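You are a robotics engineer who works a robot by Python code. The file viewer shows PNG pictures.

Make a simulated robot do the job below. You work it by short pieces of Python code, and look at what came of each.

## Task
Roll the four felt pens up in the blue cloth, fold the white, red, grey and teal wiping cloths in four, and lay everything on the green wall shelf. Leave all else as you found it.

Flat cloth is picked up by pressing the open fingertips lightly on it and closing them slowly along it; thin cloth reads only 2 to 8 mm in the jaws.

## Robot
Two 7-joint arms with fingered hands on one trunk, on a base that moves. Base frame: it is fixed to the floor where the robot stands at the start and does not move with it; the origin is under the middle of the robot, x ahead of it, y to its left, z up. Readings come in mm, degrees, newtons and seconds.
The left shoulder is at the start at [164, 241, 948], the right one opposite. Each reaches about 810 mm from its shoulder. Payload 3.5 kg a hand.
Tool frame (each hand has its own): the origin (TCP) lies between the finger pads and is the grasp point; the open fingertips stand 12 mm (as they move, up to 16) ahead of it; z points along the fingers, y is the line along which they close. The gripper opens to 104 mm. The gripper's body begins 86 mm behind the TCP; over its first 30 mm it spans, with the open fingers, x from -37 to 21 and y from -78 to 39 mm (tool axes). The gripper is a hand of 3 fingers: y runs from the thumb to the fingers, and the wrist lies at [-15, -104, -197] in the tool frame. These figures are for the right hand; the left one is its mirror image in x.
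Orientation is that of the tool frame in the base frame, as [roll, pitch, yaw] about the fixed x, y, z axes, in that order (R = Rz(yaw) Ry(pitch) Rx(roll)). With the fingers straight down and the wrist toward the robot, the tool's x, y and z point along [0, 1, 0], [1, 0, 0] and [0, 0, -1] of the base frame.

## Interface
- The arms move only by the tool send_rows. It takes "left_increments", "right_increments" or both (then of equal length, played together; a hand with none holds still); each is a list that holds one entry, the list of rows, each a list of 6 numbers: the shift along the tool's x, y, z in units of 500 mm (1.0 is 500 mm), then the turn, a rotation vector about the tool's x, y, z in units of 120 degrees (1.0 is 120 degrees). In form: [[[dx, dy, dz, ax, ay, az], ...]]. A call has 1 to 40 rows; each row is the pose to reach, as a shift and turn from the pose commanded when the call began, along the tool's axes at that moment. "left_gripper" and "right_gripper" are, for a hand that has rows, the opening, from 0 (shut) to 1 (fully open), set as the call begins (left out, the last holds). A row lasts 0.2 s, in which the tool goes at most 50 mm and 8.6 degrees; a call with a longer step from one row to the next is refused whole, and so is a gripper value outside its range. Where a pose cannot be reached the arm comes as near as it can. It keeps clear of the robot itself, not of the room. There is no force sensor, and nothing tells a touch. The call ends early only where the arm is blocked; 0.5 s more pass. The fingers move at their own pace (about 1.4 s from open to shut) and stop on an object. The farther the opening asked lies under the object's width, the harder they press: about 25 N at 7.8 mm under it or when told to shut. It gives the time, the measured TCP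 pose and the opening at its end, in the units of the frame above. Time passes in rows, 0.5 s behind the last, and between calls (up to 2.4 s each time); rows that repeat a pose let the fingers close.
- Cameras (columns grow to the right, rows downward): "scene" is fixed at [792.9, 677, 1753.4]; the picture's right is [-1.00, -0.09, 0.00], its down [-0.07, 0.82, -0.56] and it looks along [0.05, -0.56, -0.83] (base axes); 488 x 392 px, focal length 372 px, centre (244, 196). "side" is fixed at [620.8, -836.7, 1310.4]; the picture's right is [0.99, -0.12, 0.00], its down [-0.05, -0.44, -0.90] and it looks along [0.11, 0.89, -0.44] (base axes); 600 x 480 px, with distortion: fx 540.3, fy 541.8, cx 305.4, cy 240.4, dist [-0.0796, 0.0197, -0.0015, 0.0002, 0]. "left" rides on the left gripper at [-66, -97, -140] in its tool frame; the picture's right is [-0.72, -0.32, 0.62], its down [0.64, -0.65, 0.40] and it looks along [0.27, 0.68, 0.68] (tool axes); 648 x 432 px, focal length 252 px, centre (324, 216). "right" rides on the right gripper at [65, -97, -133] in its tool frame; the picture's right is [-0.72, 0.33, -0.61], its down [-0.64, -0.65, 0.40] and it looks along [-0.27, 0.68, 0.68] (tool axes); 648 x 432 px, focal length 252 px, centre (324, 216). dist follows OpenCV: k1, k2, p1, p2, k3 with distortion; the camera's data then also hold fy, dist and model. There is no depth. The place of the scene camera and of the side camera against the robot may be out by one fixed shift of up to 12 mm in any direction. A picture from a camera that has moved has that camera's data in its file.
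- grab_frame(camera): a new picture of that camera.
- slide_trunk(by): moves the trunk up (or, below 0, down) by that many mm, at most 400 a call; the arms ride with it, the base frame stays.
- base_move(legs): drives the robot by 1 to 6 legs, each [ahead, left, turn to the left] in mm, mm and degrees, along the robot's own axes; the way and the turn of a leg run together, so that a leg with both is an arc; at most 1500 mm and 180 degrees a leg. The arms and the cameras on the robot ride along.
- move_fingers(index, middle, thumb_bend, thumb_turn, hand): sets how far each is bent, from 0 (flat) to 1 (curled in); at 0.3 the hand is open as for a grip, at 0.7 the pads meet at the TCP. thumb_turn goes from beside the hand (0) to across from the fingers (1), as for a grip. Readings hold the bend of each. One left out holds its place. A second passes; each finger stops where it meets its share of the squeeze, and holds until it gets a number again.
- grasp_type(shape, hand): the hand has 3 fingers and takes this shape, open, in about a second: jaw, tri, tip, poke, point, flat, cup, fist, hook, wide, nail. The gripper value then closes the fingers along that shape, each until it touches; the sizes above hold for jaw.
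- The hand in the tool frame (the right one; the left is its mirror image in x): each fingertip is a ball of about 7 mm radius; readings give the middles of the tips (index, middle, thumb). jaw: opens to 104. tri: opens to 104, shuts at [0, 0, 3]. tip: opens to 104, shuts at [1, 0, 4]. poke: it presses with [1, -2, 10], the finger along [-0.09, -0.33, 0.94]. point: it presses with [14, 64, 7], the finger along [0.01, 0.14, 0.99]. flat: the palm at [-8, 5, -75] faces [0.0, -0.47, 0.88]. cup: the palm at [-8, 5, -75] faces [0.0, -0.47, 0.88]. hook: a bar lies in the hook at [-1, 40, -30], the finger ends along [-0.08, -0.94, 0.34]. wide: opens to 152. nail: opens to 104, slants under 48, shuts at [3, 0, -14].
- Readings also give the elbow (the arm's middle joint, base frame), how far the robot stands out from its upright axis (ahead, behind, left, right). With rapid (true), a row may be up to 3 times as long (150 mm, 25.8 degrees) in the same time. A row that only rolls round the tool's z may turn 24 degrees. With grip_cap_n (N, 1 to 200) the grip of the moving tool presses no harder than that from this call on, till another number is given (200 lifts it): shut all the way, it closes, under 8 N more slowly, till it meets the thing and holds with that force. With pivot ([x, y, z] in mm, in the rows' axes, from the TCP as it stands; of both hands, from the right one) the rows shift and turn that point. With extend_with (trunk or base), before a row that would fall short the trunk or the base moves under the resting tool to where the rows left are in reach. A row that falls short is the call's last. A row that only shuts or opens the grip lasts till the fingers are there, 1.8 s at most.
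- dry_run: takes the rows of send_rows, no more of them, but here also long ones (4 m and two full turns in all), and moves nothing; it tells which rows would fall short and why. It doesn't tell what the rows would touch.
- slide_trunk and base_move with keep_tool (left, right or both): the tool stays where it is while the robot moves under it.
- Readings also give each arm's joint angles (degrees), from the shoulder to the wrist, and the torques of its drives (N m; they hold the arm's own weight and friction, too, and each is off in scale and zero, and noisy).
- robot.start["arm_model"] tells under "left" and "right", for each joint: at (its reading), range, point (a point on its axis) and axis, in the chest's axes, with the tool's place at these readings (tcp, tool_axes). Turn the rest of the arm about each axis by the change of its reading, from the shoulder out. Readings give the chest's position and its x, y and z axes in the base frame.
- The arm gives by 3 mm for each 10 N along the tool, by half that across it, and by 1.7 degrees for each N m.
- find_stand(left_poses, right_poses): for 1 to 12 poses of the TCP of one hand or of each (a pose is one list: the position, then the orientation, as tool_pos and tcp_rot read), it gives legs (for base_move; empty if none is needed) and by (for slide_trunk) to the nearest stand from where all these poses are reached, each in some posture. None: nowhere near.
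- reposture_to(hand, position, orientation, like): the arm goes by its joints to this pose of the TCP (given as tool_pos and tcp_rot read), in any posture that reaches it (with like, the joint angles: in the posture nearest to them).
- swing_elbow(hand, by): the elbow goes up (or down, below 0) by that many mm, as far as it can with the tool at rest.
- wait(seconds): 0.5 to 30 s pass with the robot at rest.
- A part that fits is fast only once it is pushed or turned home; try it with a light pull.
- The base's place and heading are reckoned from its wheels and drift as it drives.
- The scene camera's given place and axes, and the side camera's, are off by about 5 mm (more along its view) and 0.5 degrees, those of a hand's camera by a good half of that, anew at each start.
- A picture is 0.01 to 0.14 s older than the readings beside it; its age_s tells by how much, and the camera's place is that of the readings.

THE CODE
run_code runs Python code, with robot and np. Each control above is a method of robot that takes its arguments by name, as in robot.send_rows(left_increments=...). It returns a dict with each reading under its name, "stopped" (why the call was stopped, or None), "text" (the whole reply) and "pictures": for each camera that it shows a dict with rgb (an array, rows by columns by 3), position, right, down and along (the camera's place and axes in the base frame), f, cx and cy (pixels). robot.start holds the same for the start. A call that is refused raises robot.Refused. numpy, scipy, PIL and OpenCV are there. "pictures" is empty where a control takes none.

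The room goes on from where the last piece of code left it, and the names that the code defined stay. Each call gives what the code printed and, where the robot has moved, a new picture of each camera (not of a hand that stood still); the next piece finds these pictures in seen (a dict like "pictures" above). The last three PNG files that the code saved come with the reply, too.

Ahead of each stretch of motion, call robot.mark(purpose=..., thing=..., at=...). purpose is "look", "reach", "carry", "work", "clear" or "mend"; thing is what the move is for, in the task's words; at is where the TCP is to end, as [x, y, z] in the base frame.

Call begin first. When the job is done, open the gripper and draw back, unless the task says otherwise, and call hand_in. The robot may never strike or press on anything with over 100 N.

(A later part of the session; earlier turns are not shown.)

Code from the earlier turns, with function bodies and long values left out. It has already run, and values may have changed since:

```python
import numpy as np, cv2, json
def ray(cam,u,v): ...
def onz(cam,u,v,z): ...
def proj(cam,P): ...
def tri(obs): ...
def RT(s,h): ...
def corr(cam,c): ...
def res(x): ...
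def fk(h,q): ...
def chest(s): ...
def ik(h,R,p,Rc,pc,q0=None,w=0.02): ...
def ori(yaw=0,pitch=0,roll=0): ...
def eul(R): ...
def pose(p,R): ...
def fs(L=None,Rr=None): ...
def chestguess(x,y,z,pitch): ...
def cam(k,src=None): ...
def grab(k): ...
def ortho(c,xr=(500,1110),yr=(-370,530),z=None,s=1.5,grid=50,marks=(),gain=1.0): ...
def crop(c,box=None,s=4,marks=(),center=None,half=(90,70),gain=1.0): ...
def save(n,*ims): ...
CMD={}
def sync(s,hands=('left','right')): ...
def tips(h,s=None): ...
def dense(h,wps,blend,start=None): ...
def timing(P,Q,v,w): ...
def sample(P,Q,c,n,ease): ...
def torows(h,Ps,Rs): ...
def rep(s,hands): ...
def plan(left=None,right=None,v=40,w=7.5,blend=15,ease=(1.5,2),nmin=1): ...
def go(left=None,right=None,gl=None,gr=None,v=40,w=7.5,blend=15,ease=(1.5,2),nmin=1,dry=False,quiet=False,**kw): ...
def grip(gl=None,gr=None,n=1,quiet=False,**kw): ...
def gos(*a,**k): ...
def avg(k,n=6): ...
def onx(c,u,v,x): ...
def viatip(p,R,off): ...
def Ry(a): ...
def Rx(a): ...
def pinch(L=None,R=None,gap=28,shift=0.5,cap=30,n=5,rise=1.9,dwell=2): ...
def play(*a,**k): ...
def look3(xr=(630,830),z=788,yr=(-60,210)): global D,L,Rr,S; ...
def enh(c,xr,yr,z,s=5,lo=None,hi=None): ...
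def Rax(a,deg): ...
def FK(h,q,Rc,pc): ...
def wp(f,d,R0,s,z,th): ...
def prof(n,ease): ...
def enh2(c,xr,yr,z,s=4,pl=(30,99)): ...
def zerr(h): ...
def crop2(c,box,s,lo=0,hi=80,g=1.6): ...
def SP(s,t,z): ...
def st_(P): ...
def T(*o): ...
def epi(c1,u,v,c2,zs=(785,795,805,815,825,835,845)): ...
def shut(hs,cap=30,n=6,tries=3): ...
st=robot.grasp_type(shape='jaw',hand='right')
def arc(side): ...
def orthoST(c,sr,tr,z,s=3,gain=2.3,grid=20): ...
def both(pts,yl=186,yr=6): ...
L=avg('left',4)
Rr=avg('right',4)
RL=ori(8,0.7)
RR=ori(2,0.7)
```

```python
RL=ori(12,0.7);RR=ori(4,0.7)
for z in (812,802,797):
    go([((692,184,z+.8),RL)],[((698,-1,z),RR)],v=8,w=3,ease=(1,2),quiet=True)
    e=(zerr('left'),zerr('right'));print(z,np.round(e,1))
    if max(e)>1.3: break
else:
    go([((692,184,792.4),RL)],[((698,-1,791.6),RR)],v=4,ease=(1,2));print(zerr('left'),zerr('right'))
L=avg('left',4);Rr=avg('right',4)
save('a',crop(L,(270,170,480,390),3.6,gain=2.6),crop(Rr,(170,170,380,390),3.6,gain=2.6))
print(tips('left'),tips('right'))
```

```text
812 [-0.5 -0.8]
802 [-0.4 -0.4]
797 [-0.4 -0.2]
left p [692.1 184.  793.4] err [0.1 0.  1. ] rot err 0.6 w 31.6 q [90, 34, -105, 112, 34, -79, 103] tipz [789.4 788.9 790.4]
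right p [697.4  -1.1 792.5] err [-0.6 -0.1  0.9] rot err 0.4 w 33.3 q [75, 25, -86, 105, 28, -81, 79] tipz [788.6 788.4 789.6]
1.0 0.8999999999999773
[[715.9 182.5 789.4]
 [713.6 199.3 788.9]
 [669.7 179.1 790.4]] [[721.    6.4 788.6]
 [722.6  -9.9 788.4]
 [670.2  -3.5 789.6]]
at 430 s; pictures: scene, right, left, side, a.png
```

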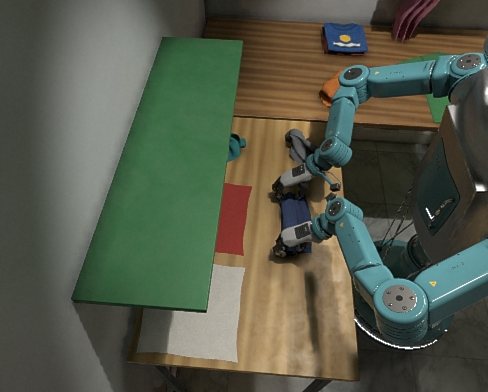

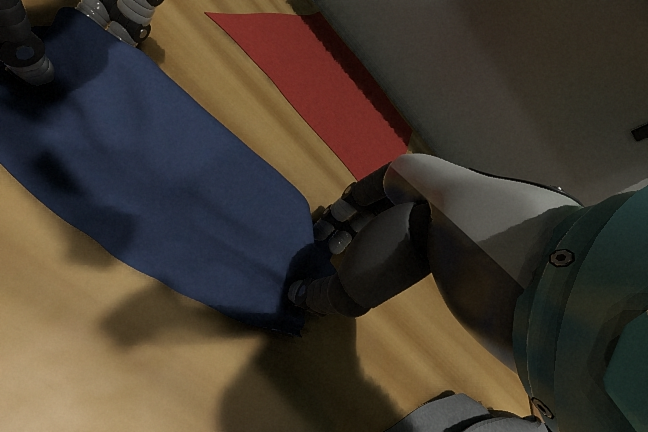

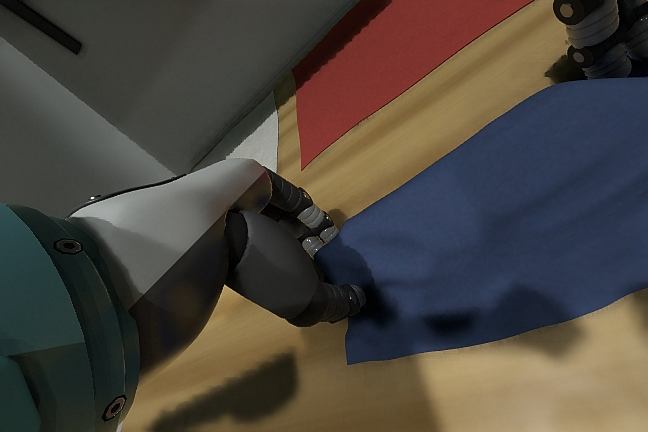

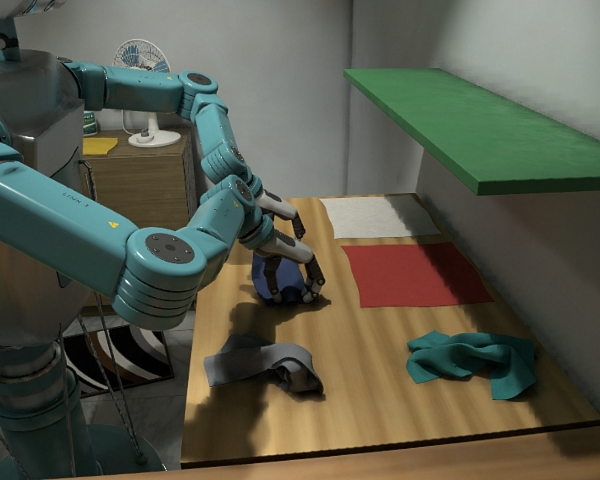

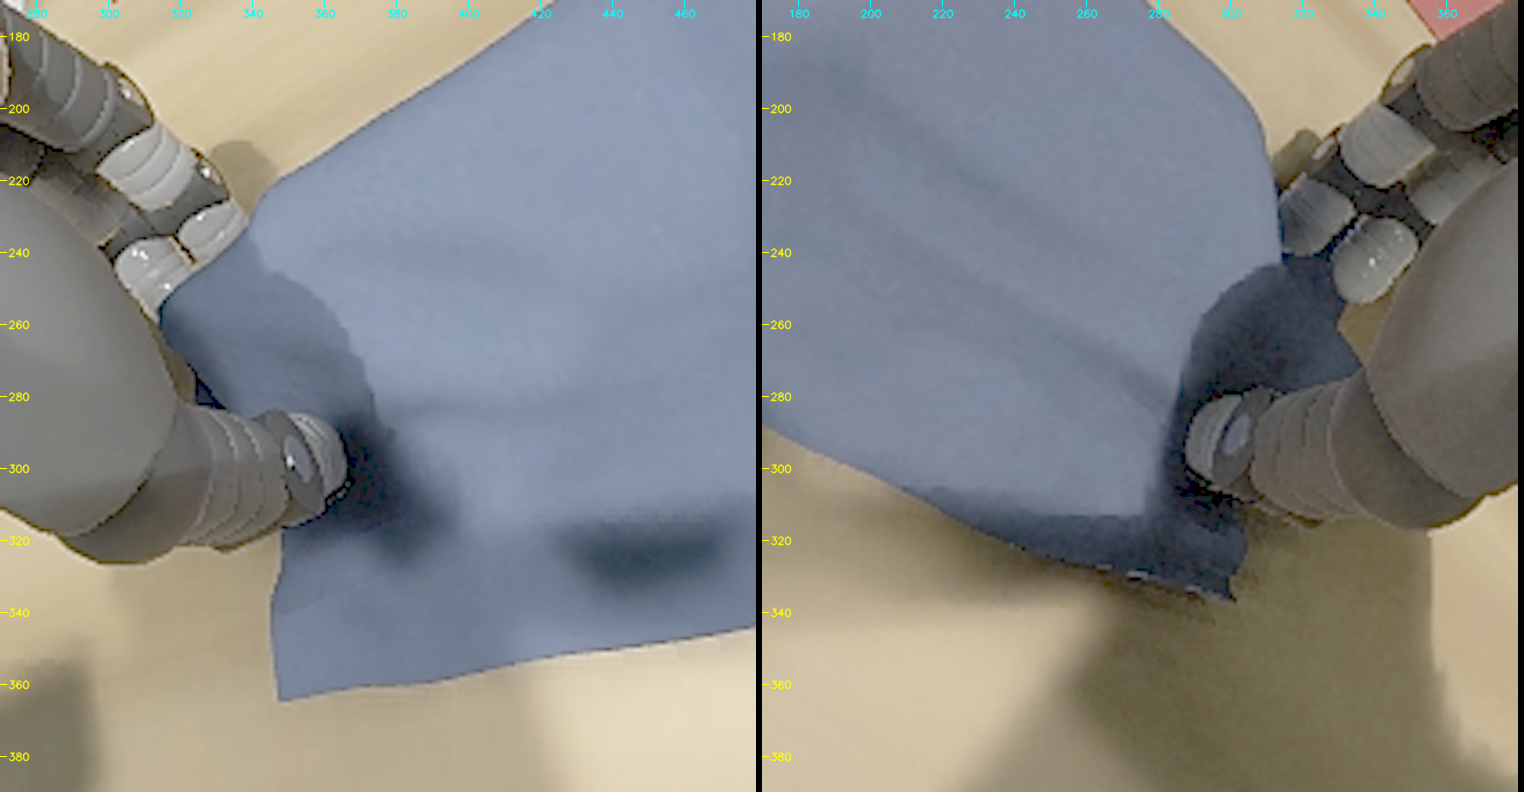

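```python
go([((692,184,791.8),)],[((698,-1,790.8),)],v=4,ease=(1,1),quiet=True)
pinch(L=1,R=1,gap=33,shift=0,n=7,dwell=3,rise=1.9)
if max(st['left_gripper_width'],st['right_gripper_width'])>8: shut(['left','right'],n=3)
pl,pr=CMD['left'][1].copy(),CMD['right'][1].copy()
robot.mark(purpose='work',thing='blue cloth roll',at=[615,92,803])
go([(pl+[0,-3,28],)],[(pr+[0,3,28],)],v=6,ease=(4,2))
L=avg('left',4);Rr=avg('right',4);D=avg('side',4)
save('a',crop(L,(280,20,648,400),2.1,gain=2.6),crop(Rr,(0,20,360,400),2.1,gain=2.6))
save('b',crop(D,(230,225,350,325),6,gain=2.2))
print(st['left_fingertips'],st['right_fingertips'])
```

```text
left w 0.0 tips [[-6.0, 4.0, 5.2], [9.3, 2.7, 3.3], [0.6, -9.0, 3.7]] err [ 0.4 -0.8  0.7]
right w 0.0 tips [[7.3, 4.4, 4.8], [-12.0, -1.9, 1.6], [0.8, -7.4, 4.4]] err [-0.8 -0.5  0.5]
left p [692.  180.7 821.3] err [ 0.  -0.3 -0.4] rot err 0.6 w 0.0 q [92, 35, -102, 114, 37, -82, 101] tipz [817.  818.  817.4]
right p [697.2   2.1 820.7] err [-0.8  0.1  0. ] rot err 0.5 w 0.0 q [77, 24, -85, 107, 32, -84, 79] tipz [815.9 819.1 816.3]
[[-5.5, 4.0, 4.4], [9.3, 2.7, 3.3], [0.6, -9.0, 3.7]] [[7.3, 4.4, 4.8], [-12.4, -2.1, 1.6], [0.8, -7.4, 4.4]]
at 435 s; pictures: scene, right, left, side, a.png, b.png
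```

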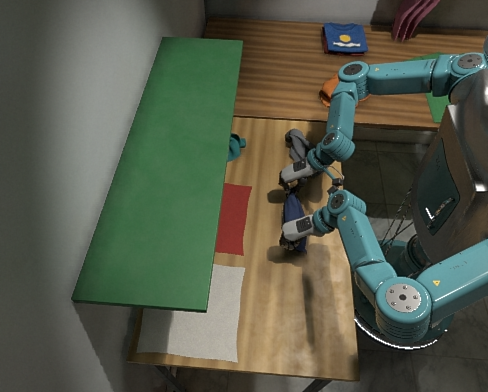

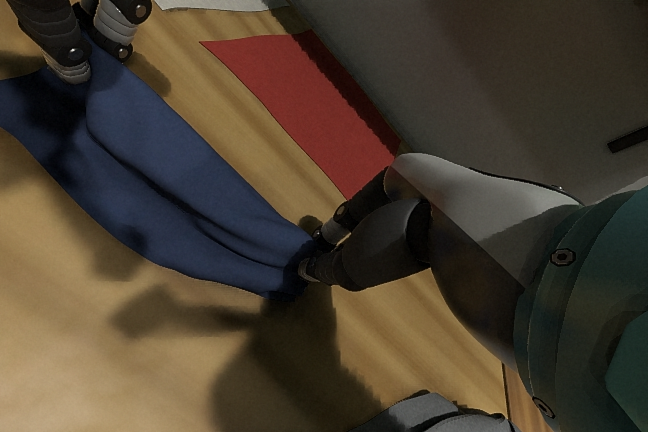

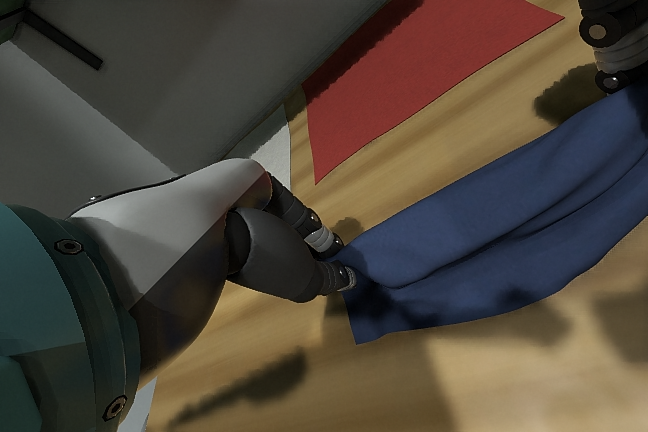

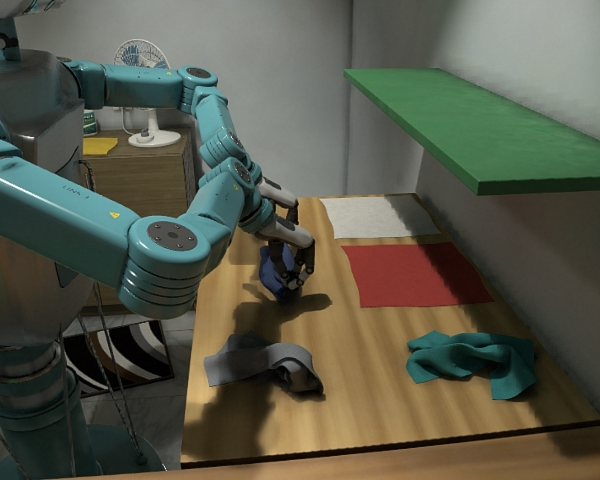

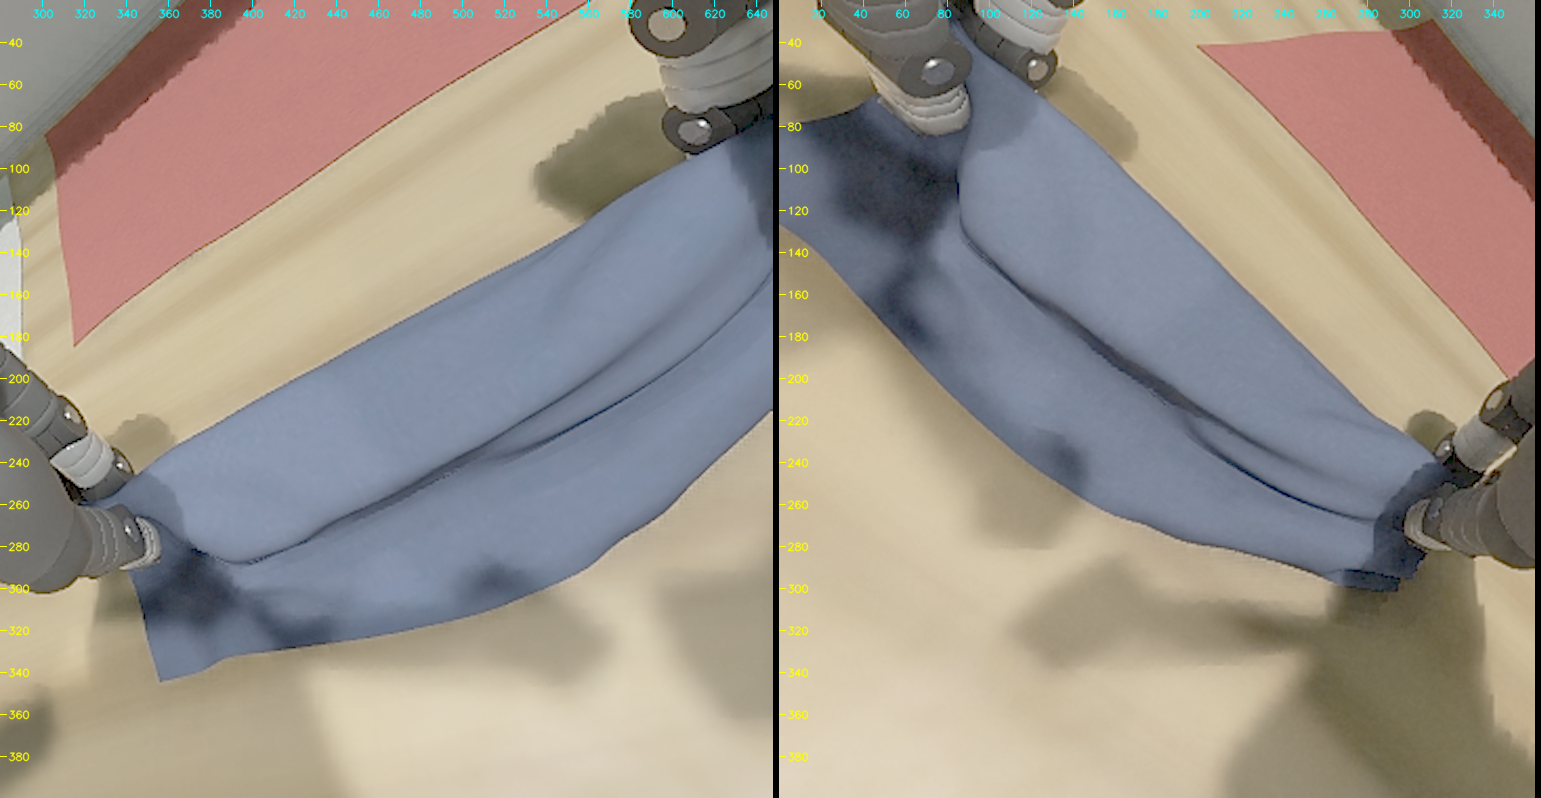

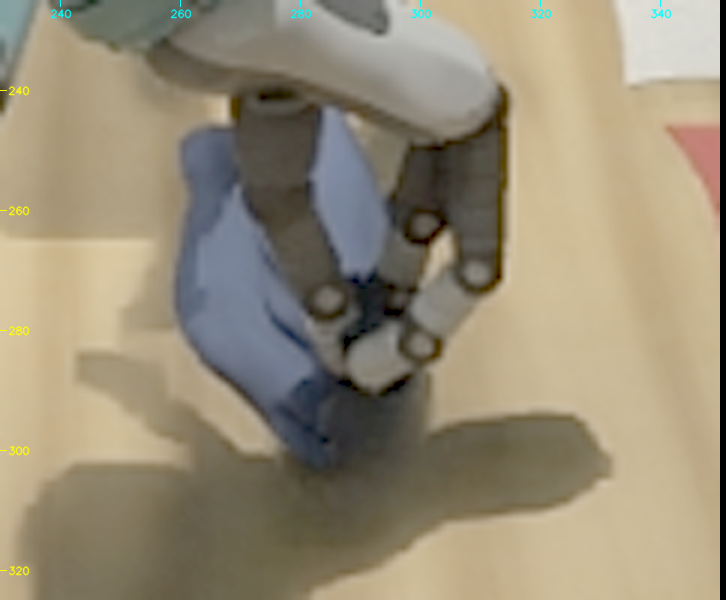

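```python
gos([((694,181,846),ori(7,6)),((692,181,862),ori(2,16))],[((696,2,845),ori(3,6)),((692,2,861),ori(1,16))],v=9,w=4,ease=(2,2))
R1=avg('right',3);D1=avg('side',3)
Rp=ori(0,26)
a,b=both([(684,842,ori(1,24)),(668,828,Rp),(640,817,Rp),(614,804,ori(0,24))],yl=181,yr=2)
gos(a,b,v=9,w=4,ease=(2,2))
L=avg('left',4);Rr=avg('right',4);D=avg('side',4);S=avg('scene',4)
save('a',crop(L,(280,20,648,380),2.1,gain=2.6),crop(Rr,(0,20,360,380),2.1,gain=2.6))
save('b',crop(R1,(0,20,360,380),2,gain=2.6),ortho(S,(540,720),(-30,230),z=795,s=3,grid=20,gain=2.2))
```

```text
left p [691.8 181.2 861.4] err [-0.2  0.2 -0.6] rot err 0.5 w 0.0 q [95, 40, -107, 126, 19, -83, 102] tipz [858.3 858.9 855.3]
right p [691.8   2.4 861.1] err [-0.2  0.4  0.1] rot err 0.2 w 0.0 q [78, 25, -88, 118, 15, -93, 89] tipz [857.7 859.  854.8]
left p [614.  180.5 803. ] err [ 0.  -0.5 -1. ] rot err 0.7 w 0.0 q [82, 38, -120, 134, -10, -97, 113] tipz [800.5 801.1 795.9]
right p [613.1   1.6 804.9] err [-0.9 -0.4  0.9] rot err 0.3 w 0.0 q [67, 24, -102, 126, -10, -104, 99] tipz [802.3 802.7 797.9]
at 440 s; pictures: scene, right, left, side, a.png, b.png
```

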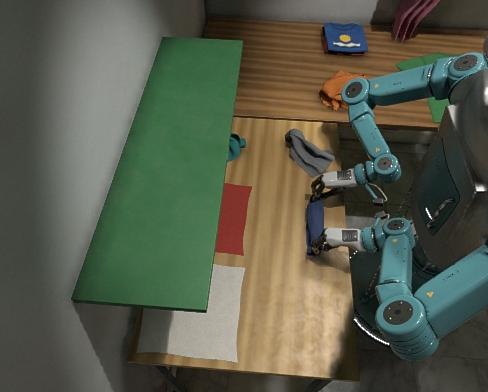

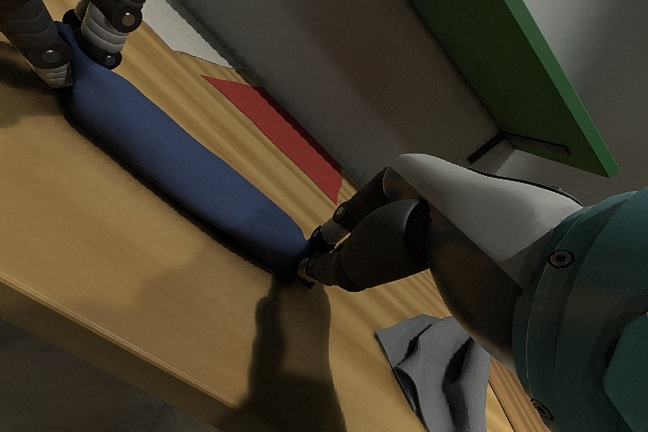

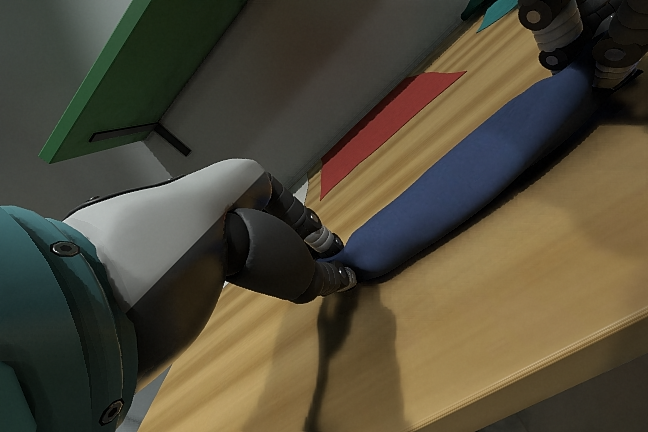

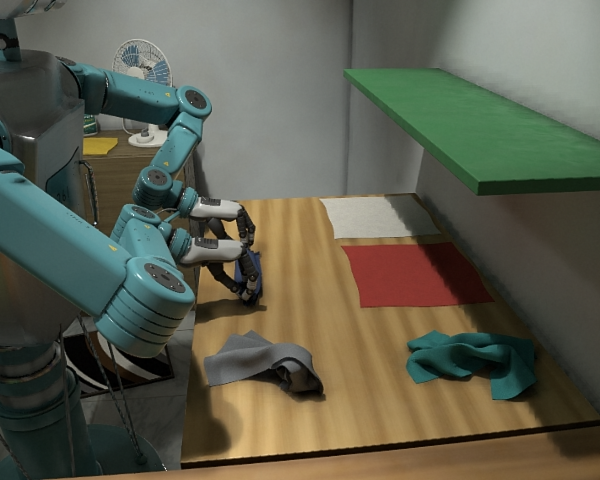

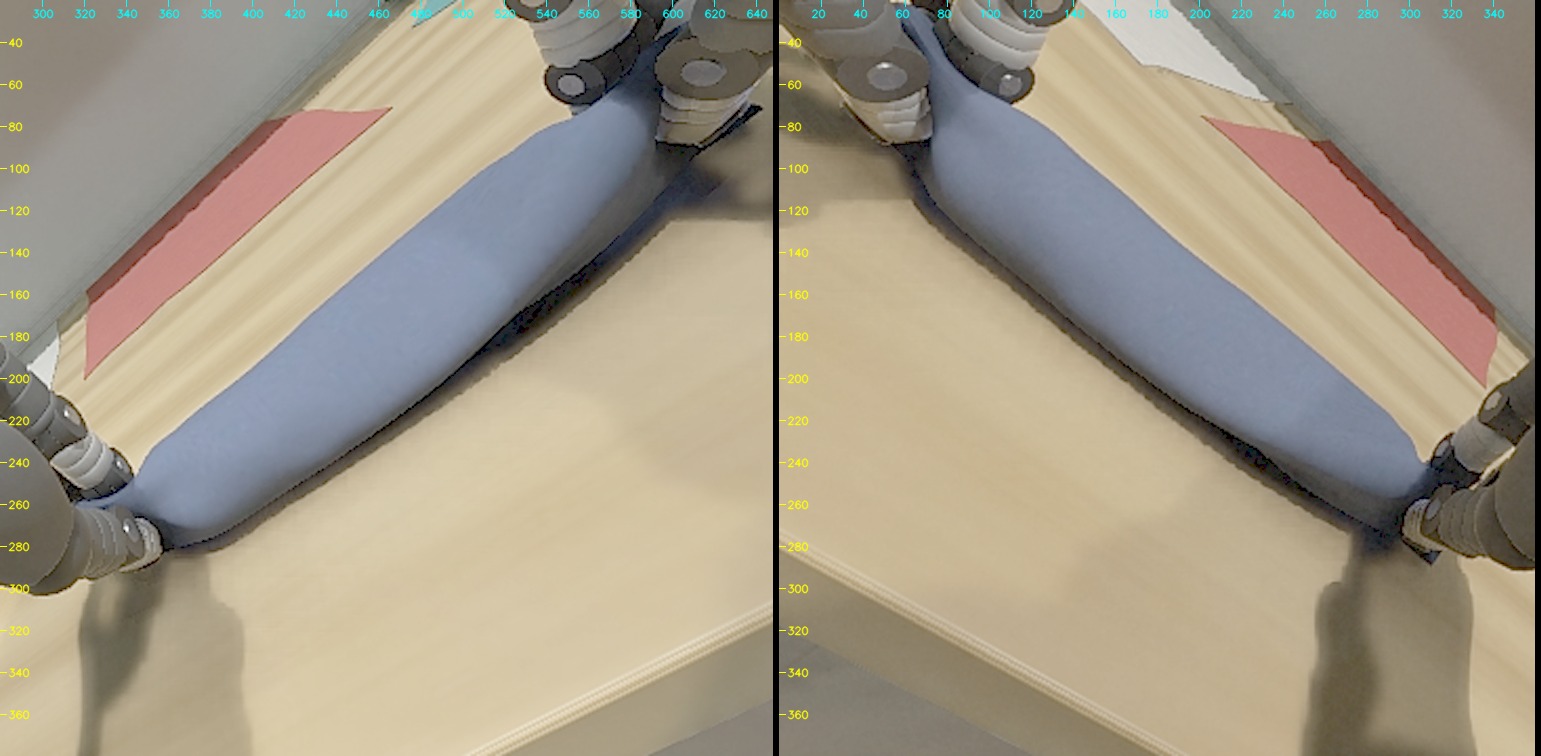

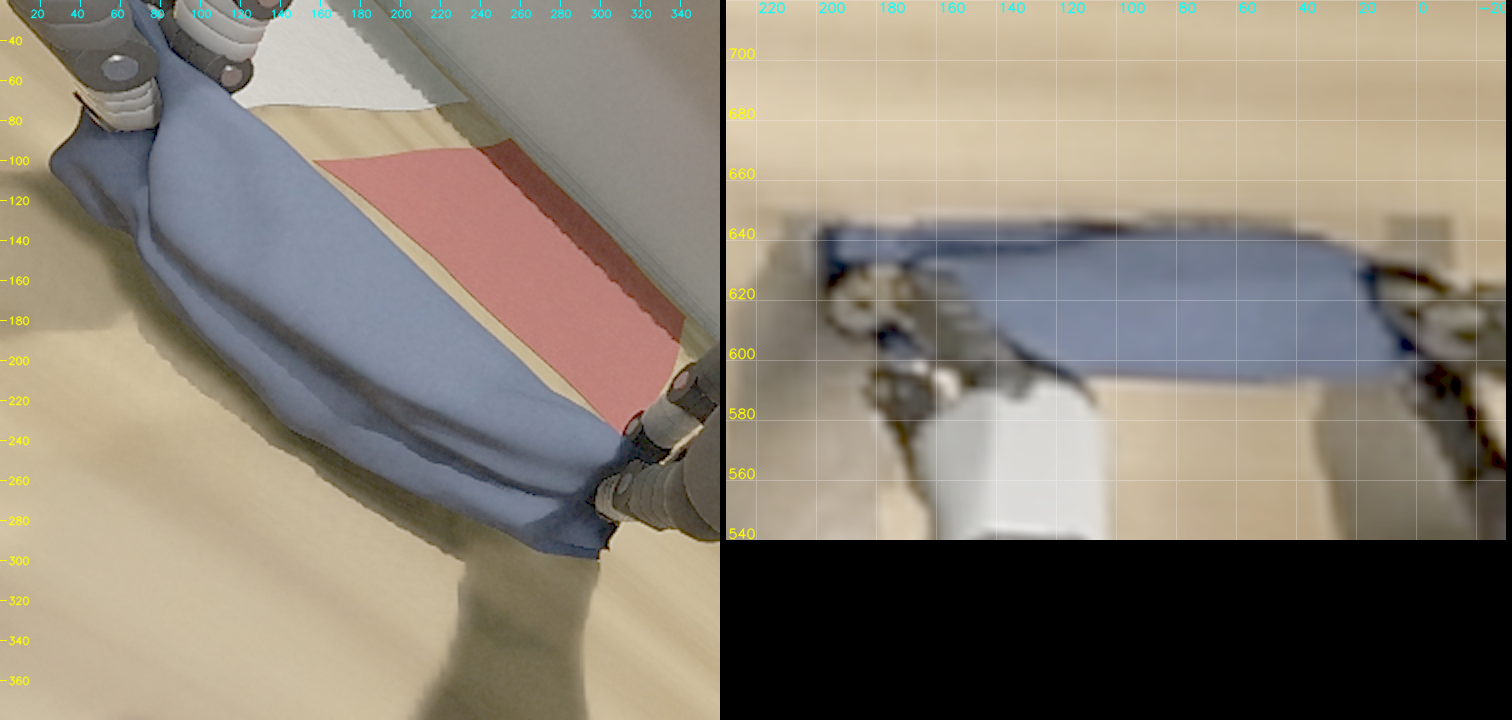

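```python
a,b=both([(620,800,ori(0,6))],yl=180,yr=3)
gos(a,b,v=3,w=4,ease=(1.5,2))
robot.mark(purpose='clear',thing='blue cloth roll',at=[680,200,880])
grip(gl=32,gr=32,n=4)
gos([((622,184,830),ori(0,5)),((680,215,885),ori(-8,10))],[((622,-1,830),ori(0,5)),((680,-10,885),ori(10,10))],gl=28,gr=28,v=25,w=6)
L=avg('left',4);Rr=avg('right',4);D=avg('side',6);S=avg('scene',6)
save('a',crop(D,(205,235,295,315),8,gain=2.2),ortho(S,(540,720),(-30,230),z=795,s=3,grid=20,gain=2.2))
save('b',ortho(S,(500,1110),(-370,530),s=1.6,gain=1.8))
```

```text
left p [619.9 179.7 799.3] err [-0.1 -0.3 -0.7] rot err 0.5 w 0.0 q [88, 40, -111, 131, 19, -83, 105] tipz [795.3 796.3 794.6]
right p [619.1   3.2 800.8] err [-0.9  0.2  0.8] rot err 0.5 w 0.0 q [69, 25, -90, 122, 16, -97, 92] tipz [796.4 799.  795.7]
left p [620.1 179.8 799.3] err [ 0.1 -0.2 -0.7] rot err 0.5 w 34.2 q [88, 40, -111, 131, 19, -83, 105] tipz [797.6 797.3 793.4]
right p [619.2   3.2 800.8] err [-0.8  0.2  0.8] rot err 0.4 w 33.3 q [69, 25, -90, 122, 16, -97, 92] tipz [799.  799.1 795.7]
left p [680.  214.9 884.4] err [ 0.  -0.1 -0.6] rot err 0.2 w 25.8 q [102, 52, -107, 130, 31, -68, 87] tipz [883.8 883.9 877.3]
right p [679.5 -10.  885.3] err [-0.5  0.   0.3] rot err 0.6 w 27.4 q [80, 31, -82, 122, 28, -87, 77] tipz [884.5 885.1 878.6]
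at 445 s; pictures: scene, right, left, side, a.png, b.png
```

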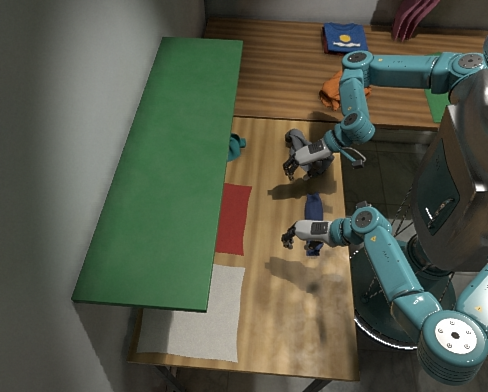

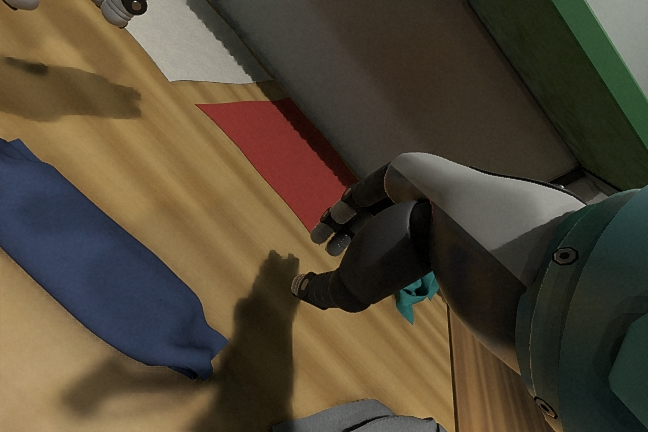

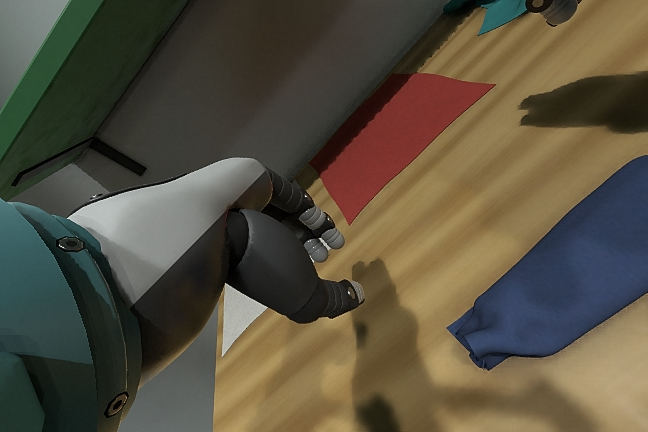

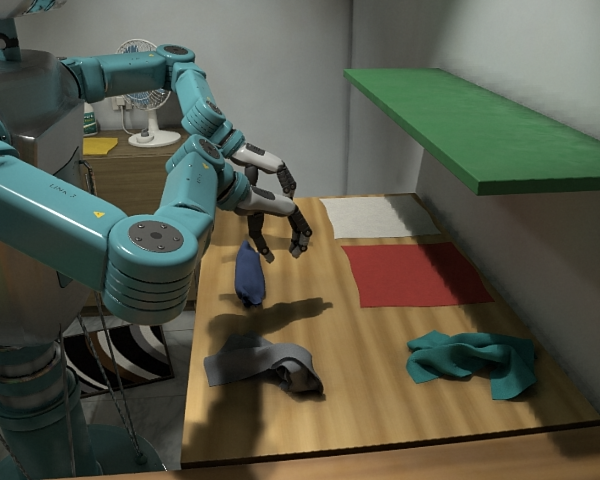

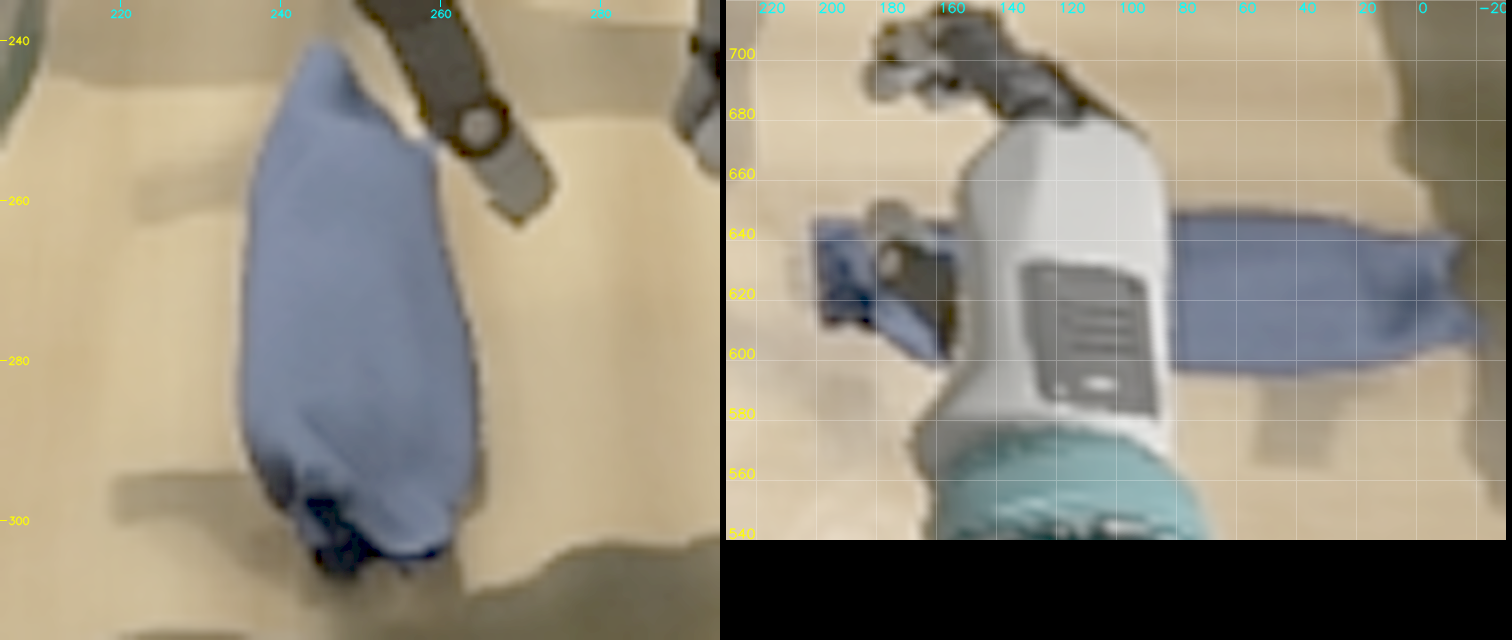

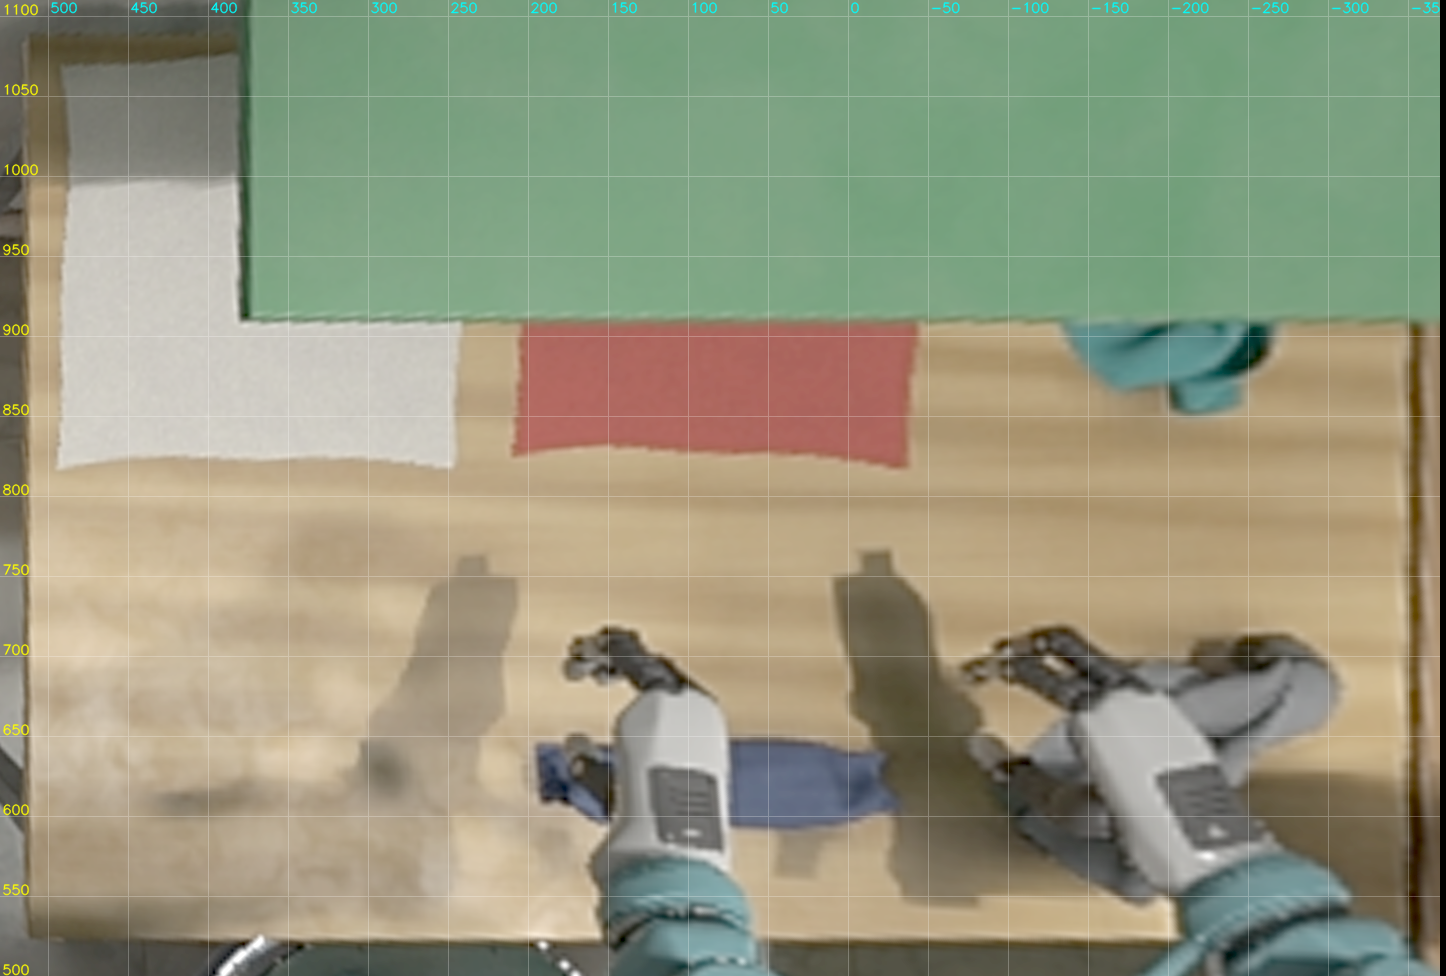

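```python
robot.mark(purpose='reach',thing='white cloth',at=[943,472,793])
st=robot.base_move(legs=[[55,315,0]]);print(st['stopped'],st['robot x, y, heading'])
sync(st);print(CMD['left'][1],CMD['right'][1],st['chest position'])
S=avg('scene',6);D=avg('side',6);L=avg('left',4);Rr=avg('right',4)
bx=((790,1100),(215,520))
save('a',ortho(S,*bx,s=2.5,grid=20,gain=1.3),ortho(D,*bx,s=2.5,grid=20,gain=1.3))
save('b',ortho(L,*bx,s=2.5,grid=20,gain=1.5),ortho(Rr,*bx,s=2.5,grid=20,gain=1.5))
```

```text
None [219.8, 359.9, 0.5]
[731.6 531.4 884. ] [733.4 306.5 885.2] [292.9, 361.3, 1135.6]
at 448 s; pictures: scene, right, left, side, a.png, b.png
```

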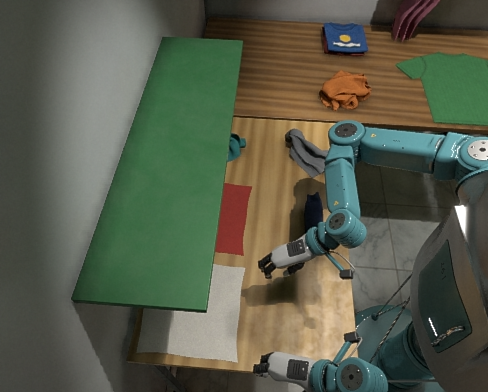

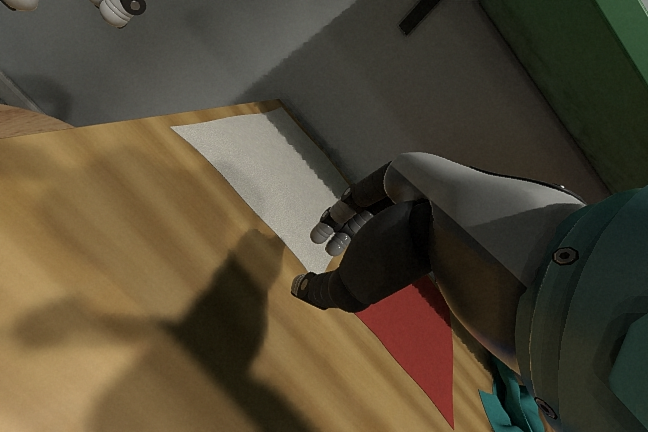

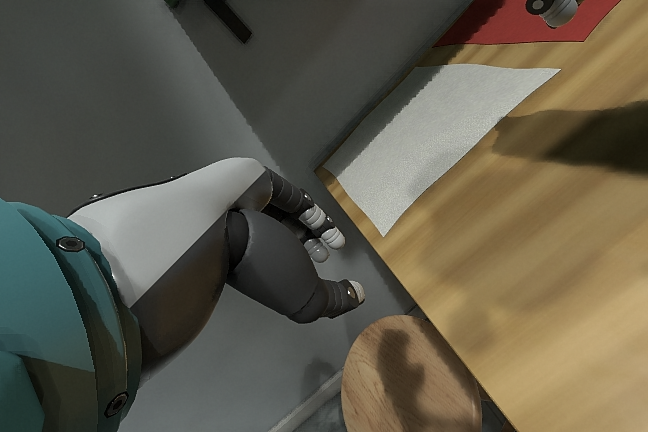

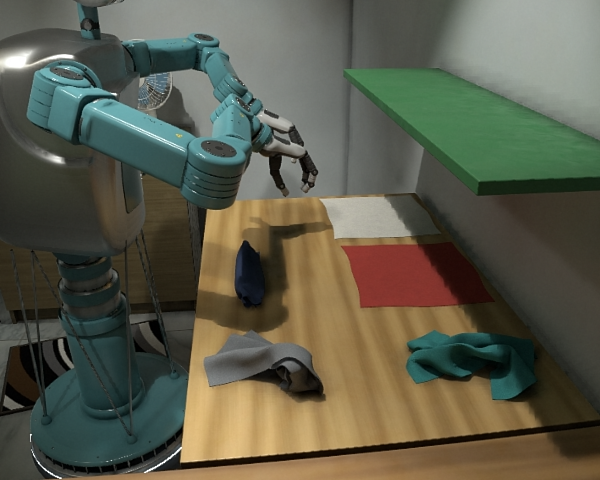

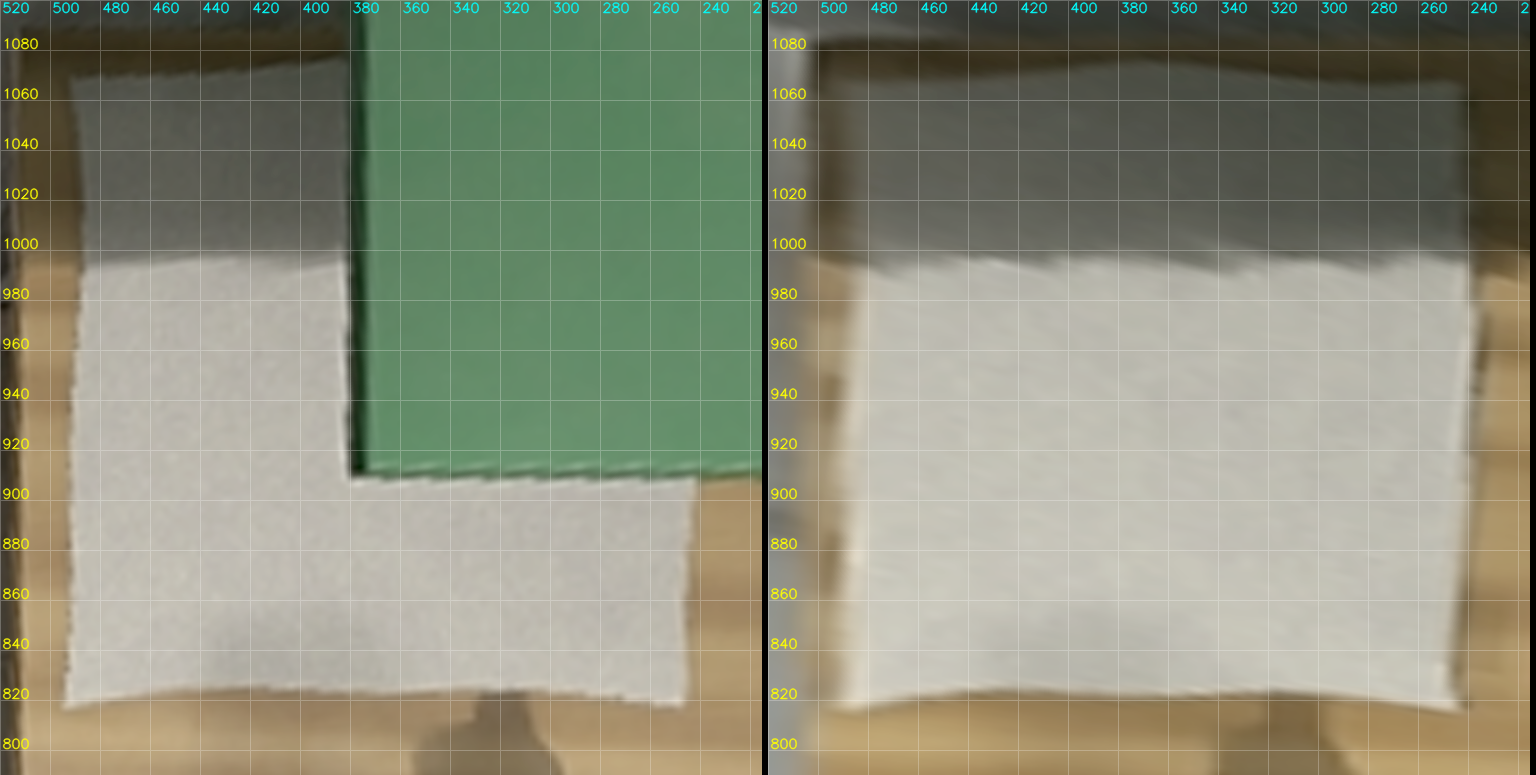

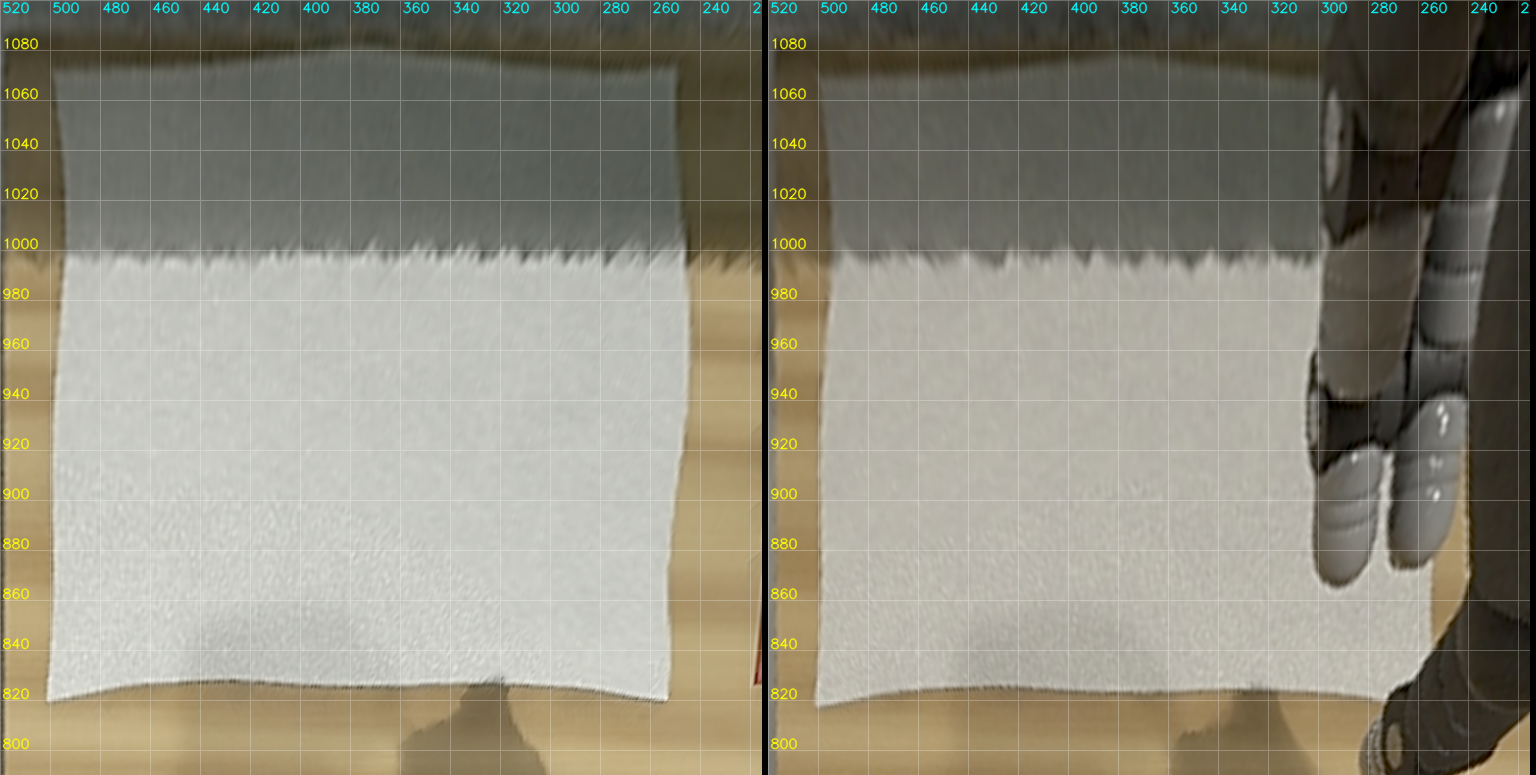

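```python
R0=ori(0,0.7)
gos([((850,492,842),ori(-3,5)),((945.5,481,812),R0),((945.5,481,799),R0)],[((850,272,842),ori(3,5)),((946.5,262,812),R0),((946.5,262,798),R0)],gl=28,gr=28,v=30,w=6,ease=(1.5,4))
L=avg('left',4);Rr=avg('right',4)
save('a',ortho(L,*bx,s=2.5,grid=20,gain=1.5,marks=list(tips('left'))+list(tips('right'))),ortho(Rr,*bx,s=2.5,grid=20,gain=1.5,marks=list(tips('left'))+list(tips('right'))))
print(tips('left'),tips('right'))
```

```text
left p [945.3 480.6 798.8] err [-0.2 -0.4 -0.2] rot err 0.3 w 25.8 q [90, 10, -101, 47, 61, -46, 52] tipz [794.8 794.9 795.3]
right p [946.6 262.1 798.8] err [0.1 0.1 0.8] rot err 0.2 w 27.4 q [81, 9, -77, 46, 43, -54, 47] tipz [794.7 795.3 795.4]
[[965.8 474.8 794.8]
 [965.8 491.1 794.9]
 [922.5 480.5 795.3]] [[968.4 267.7 794.7]
 [967.5 250.9 795.3]
 [924.4 261.7 795.4]]
at 450 s; pictures: scene, right, left, side, a.png
```

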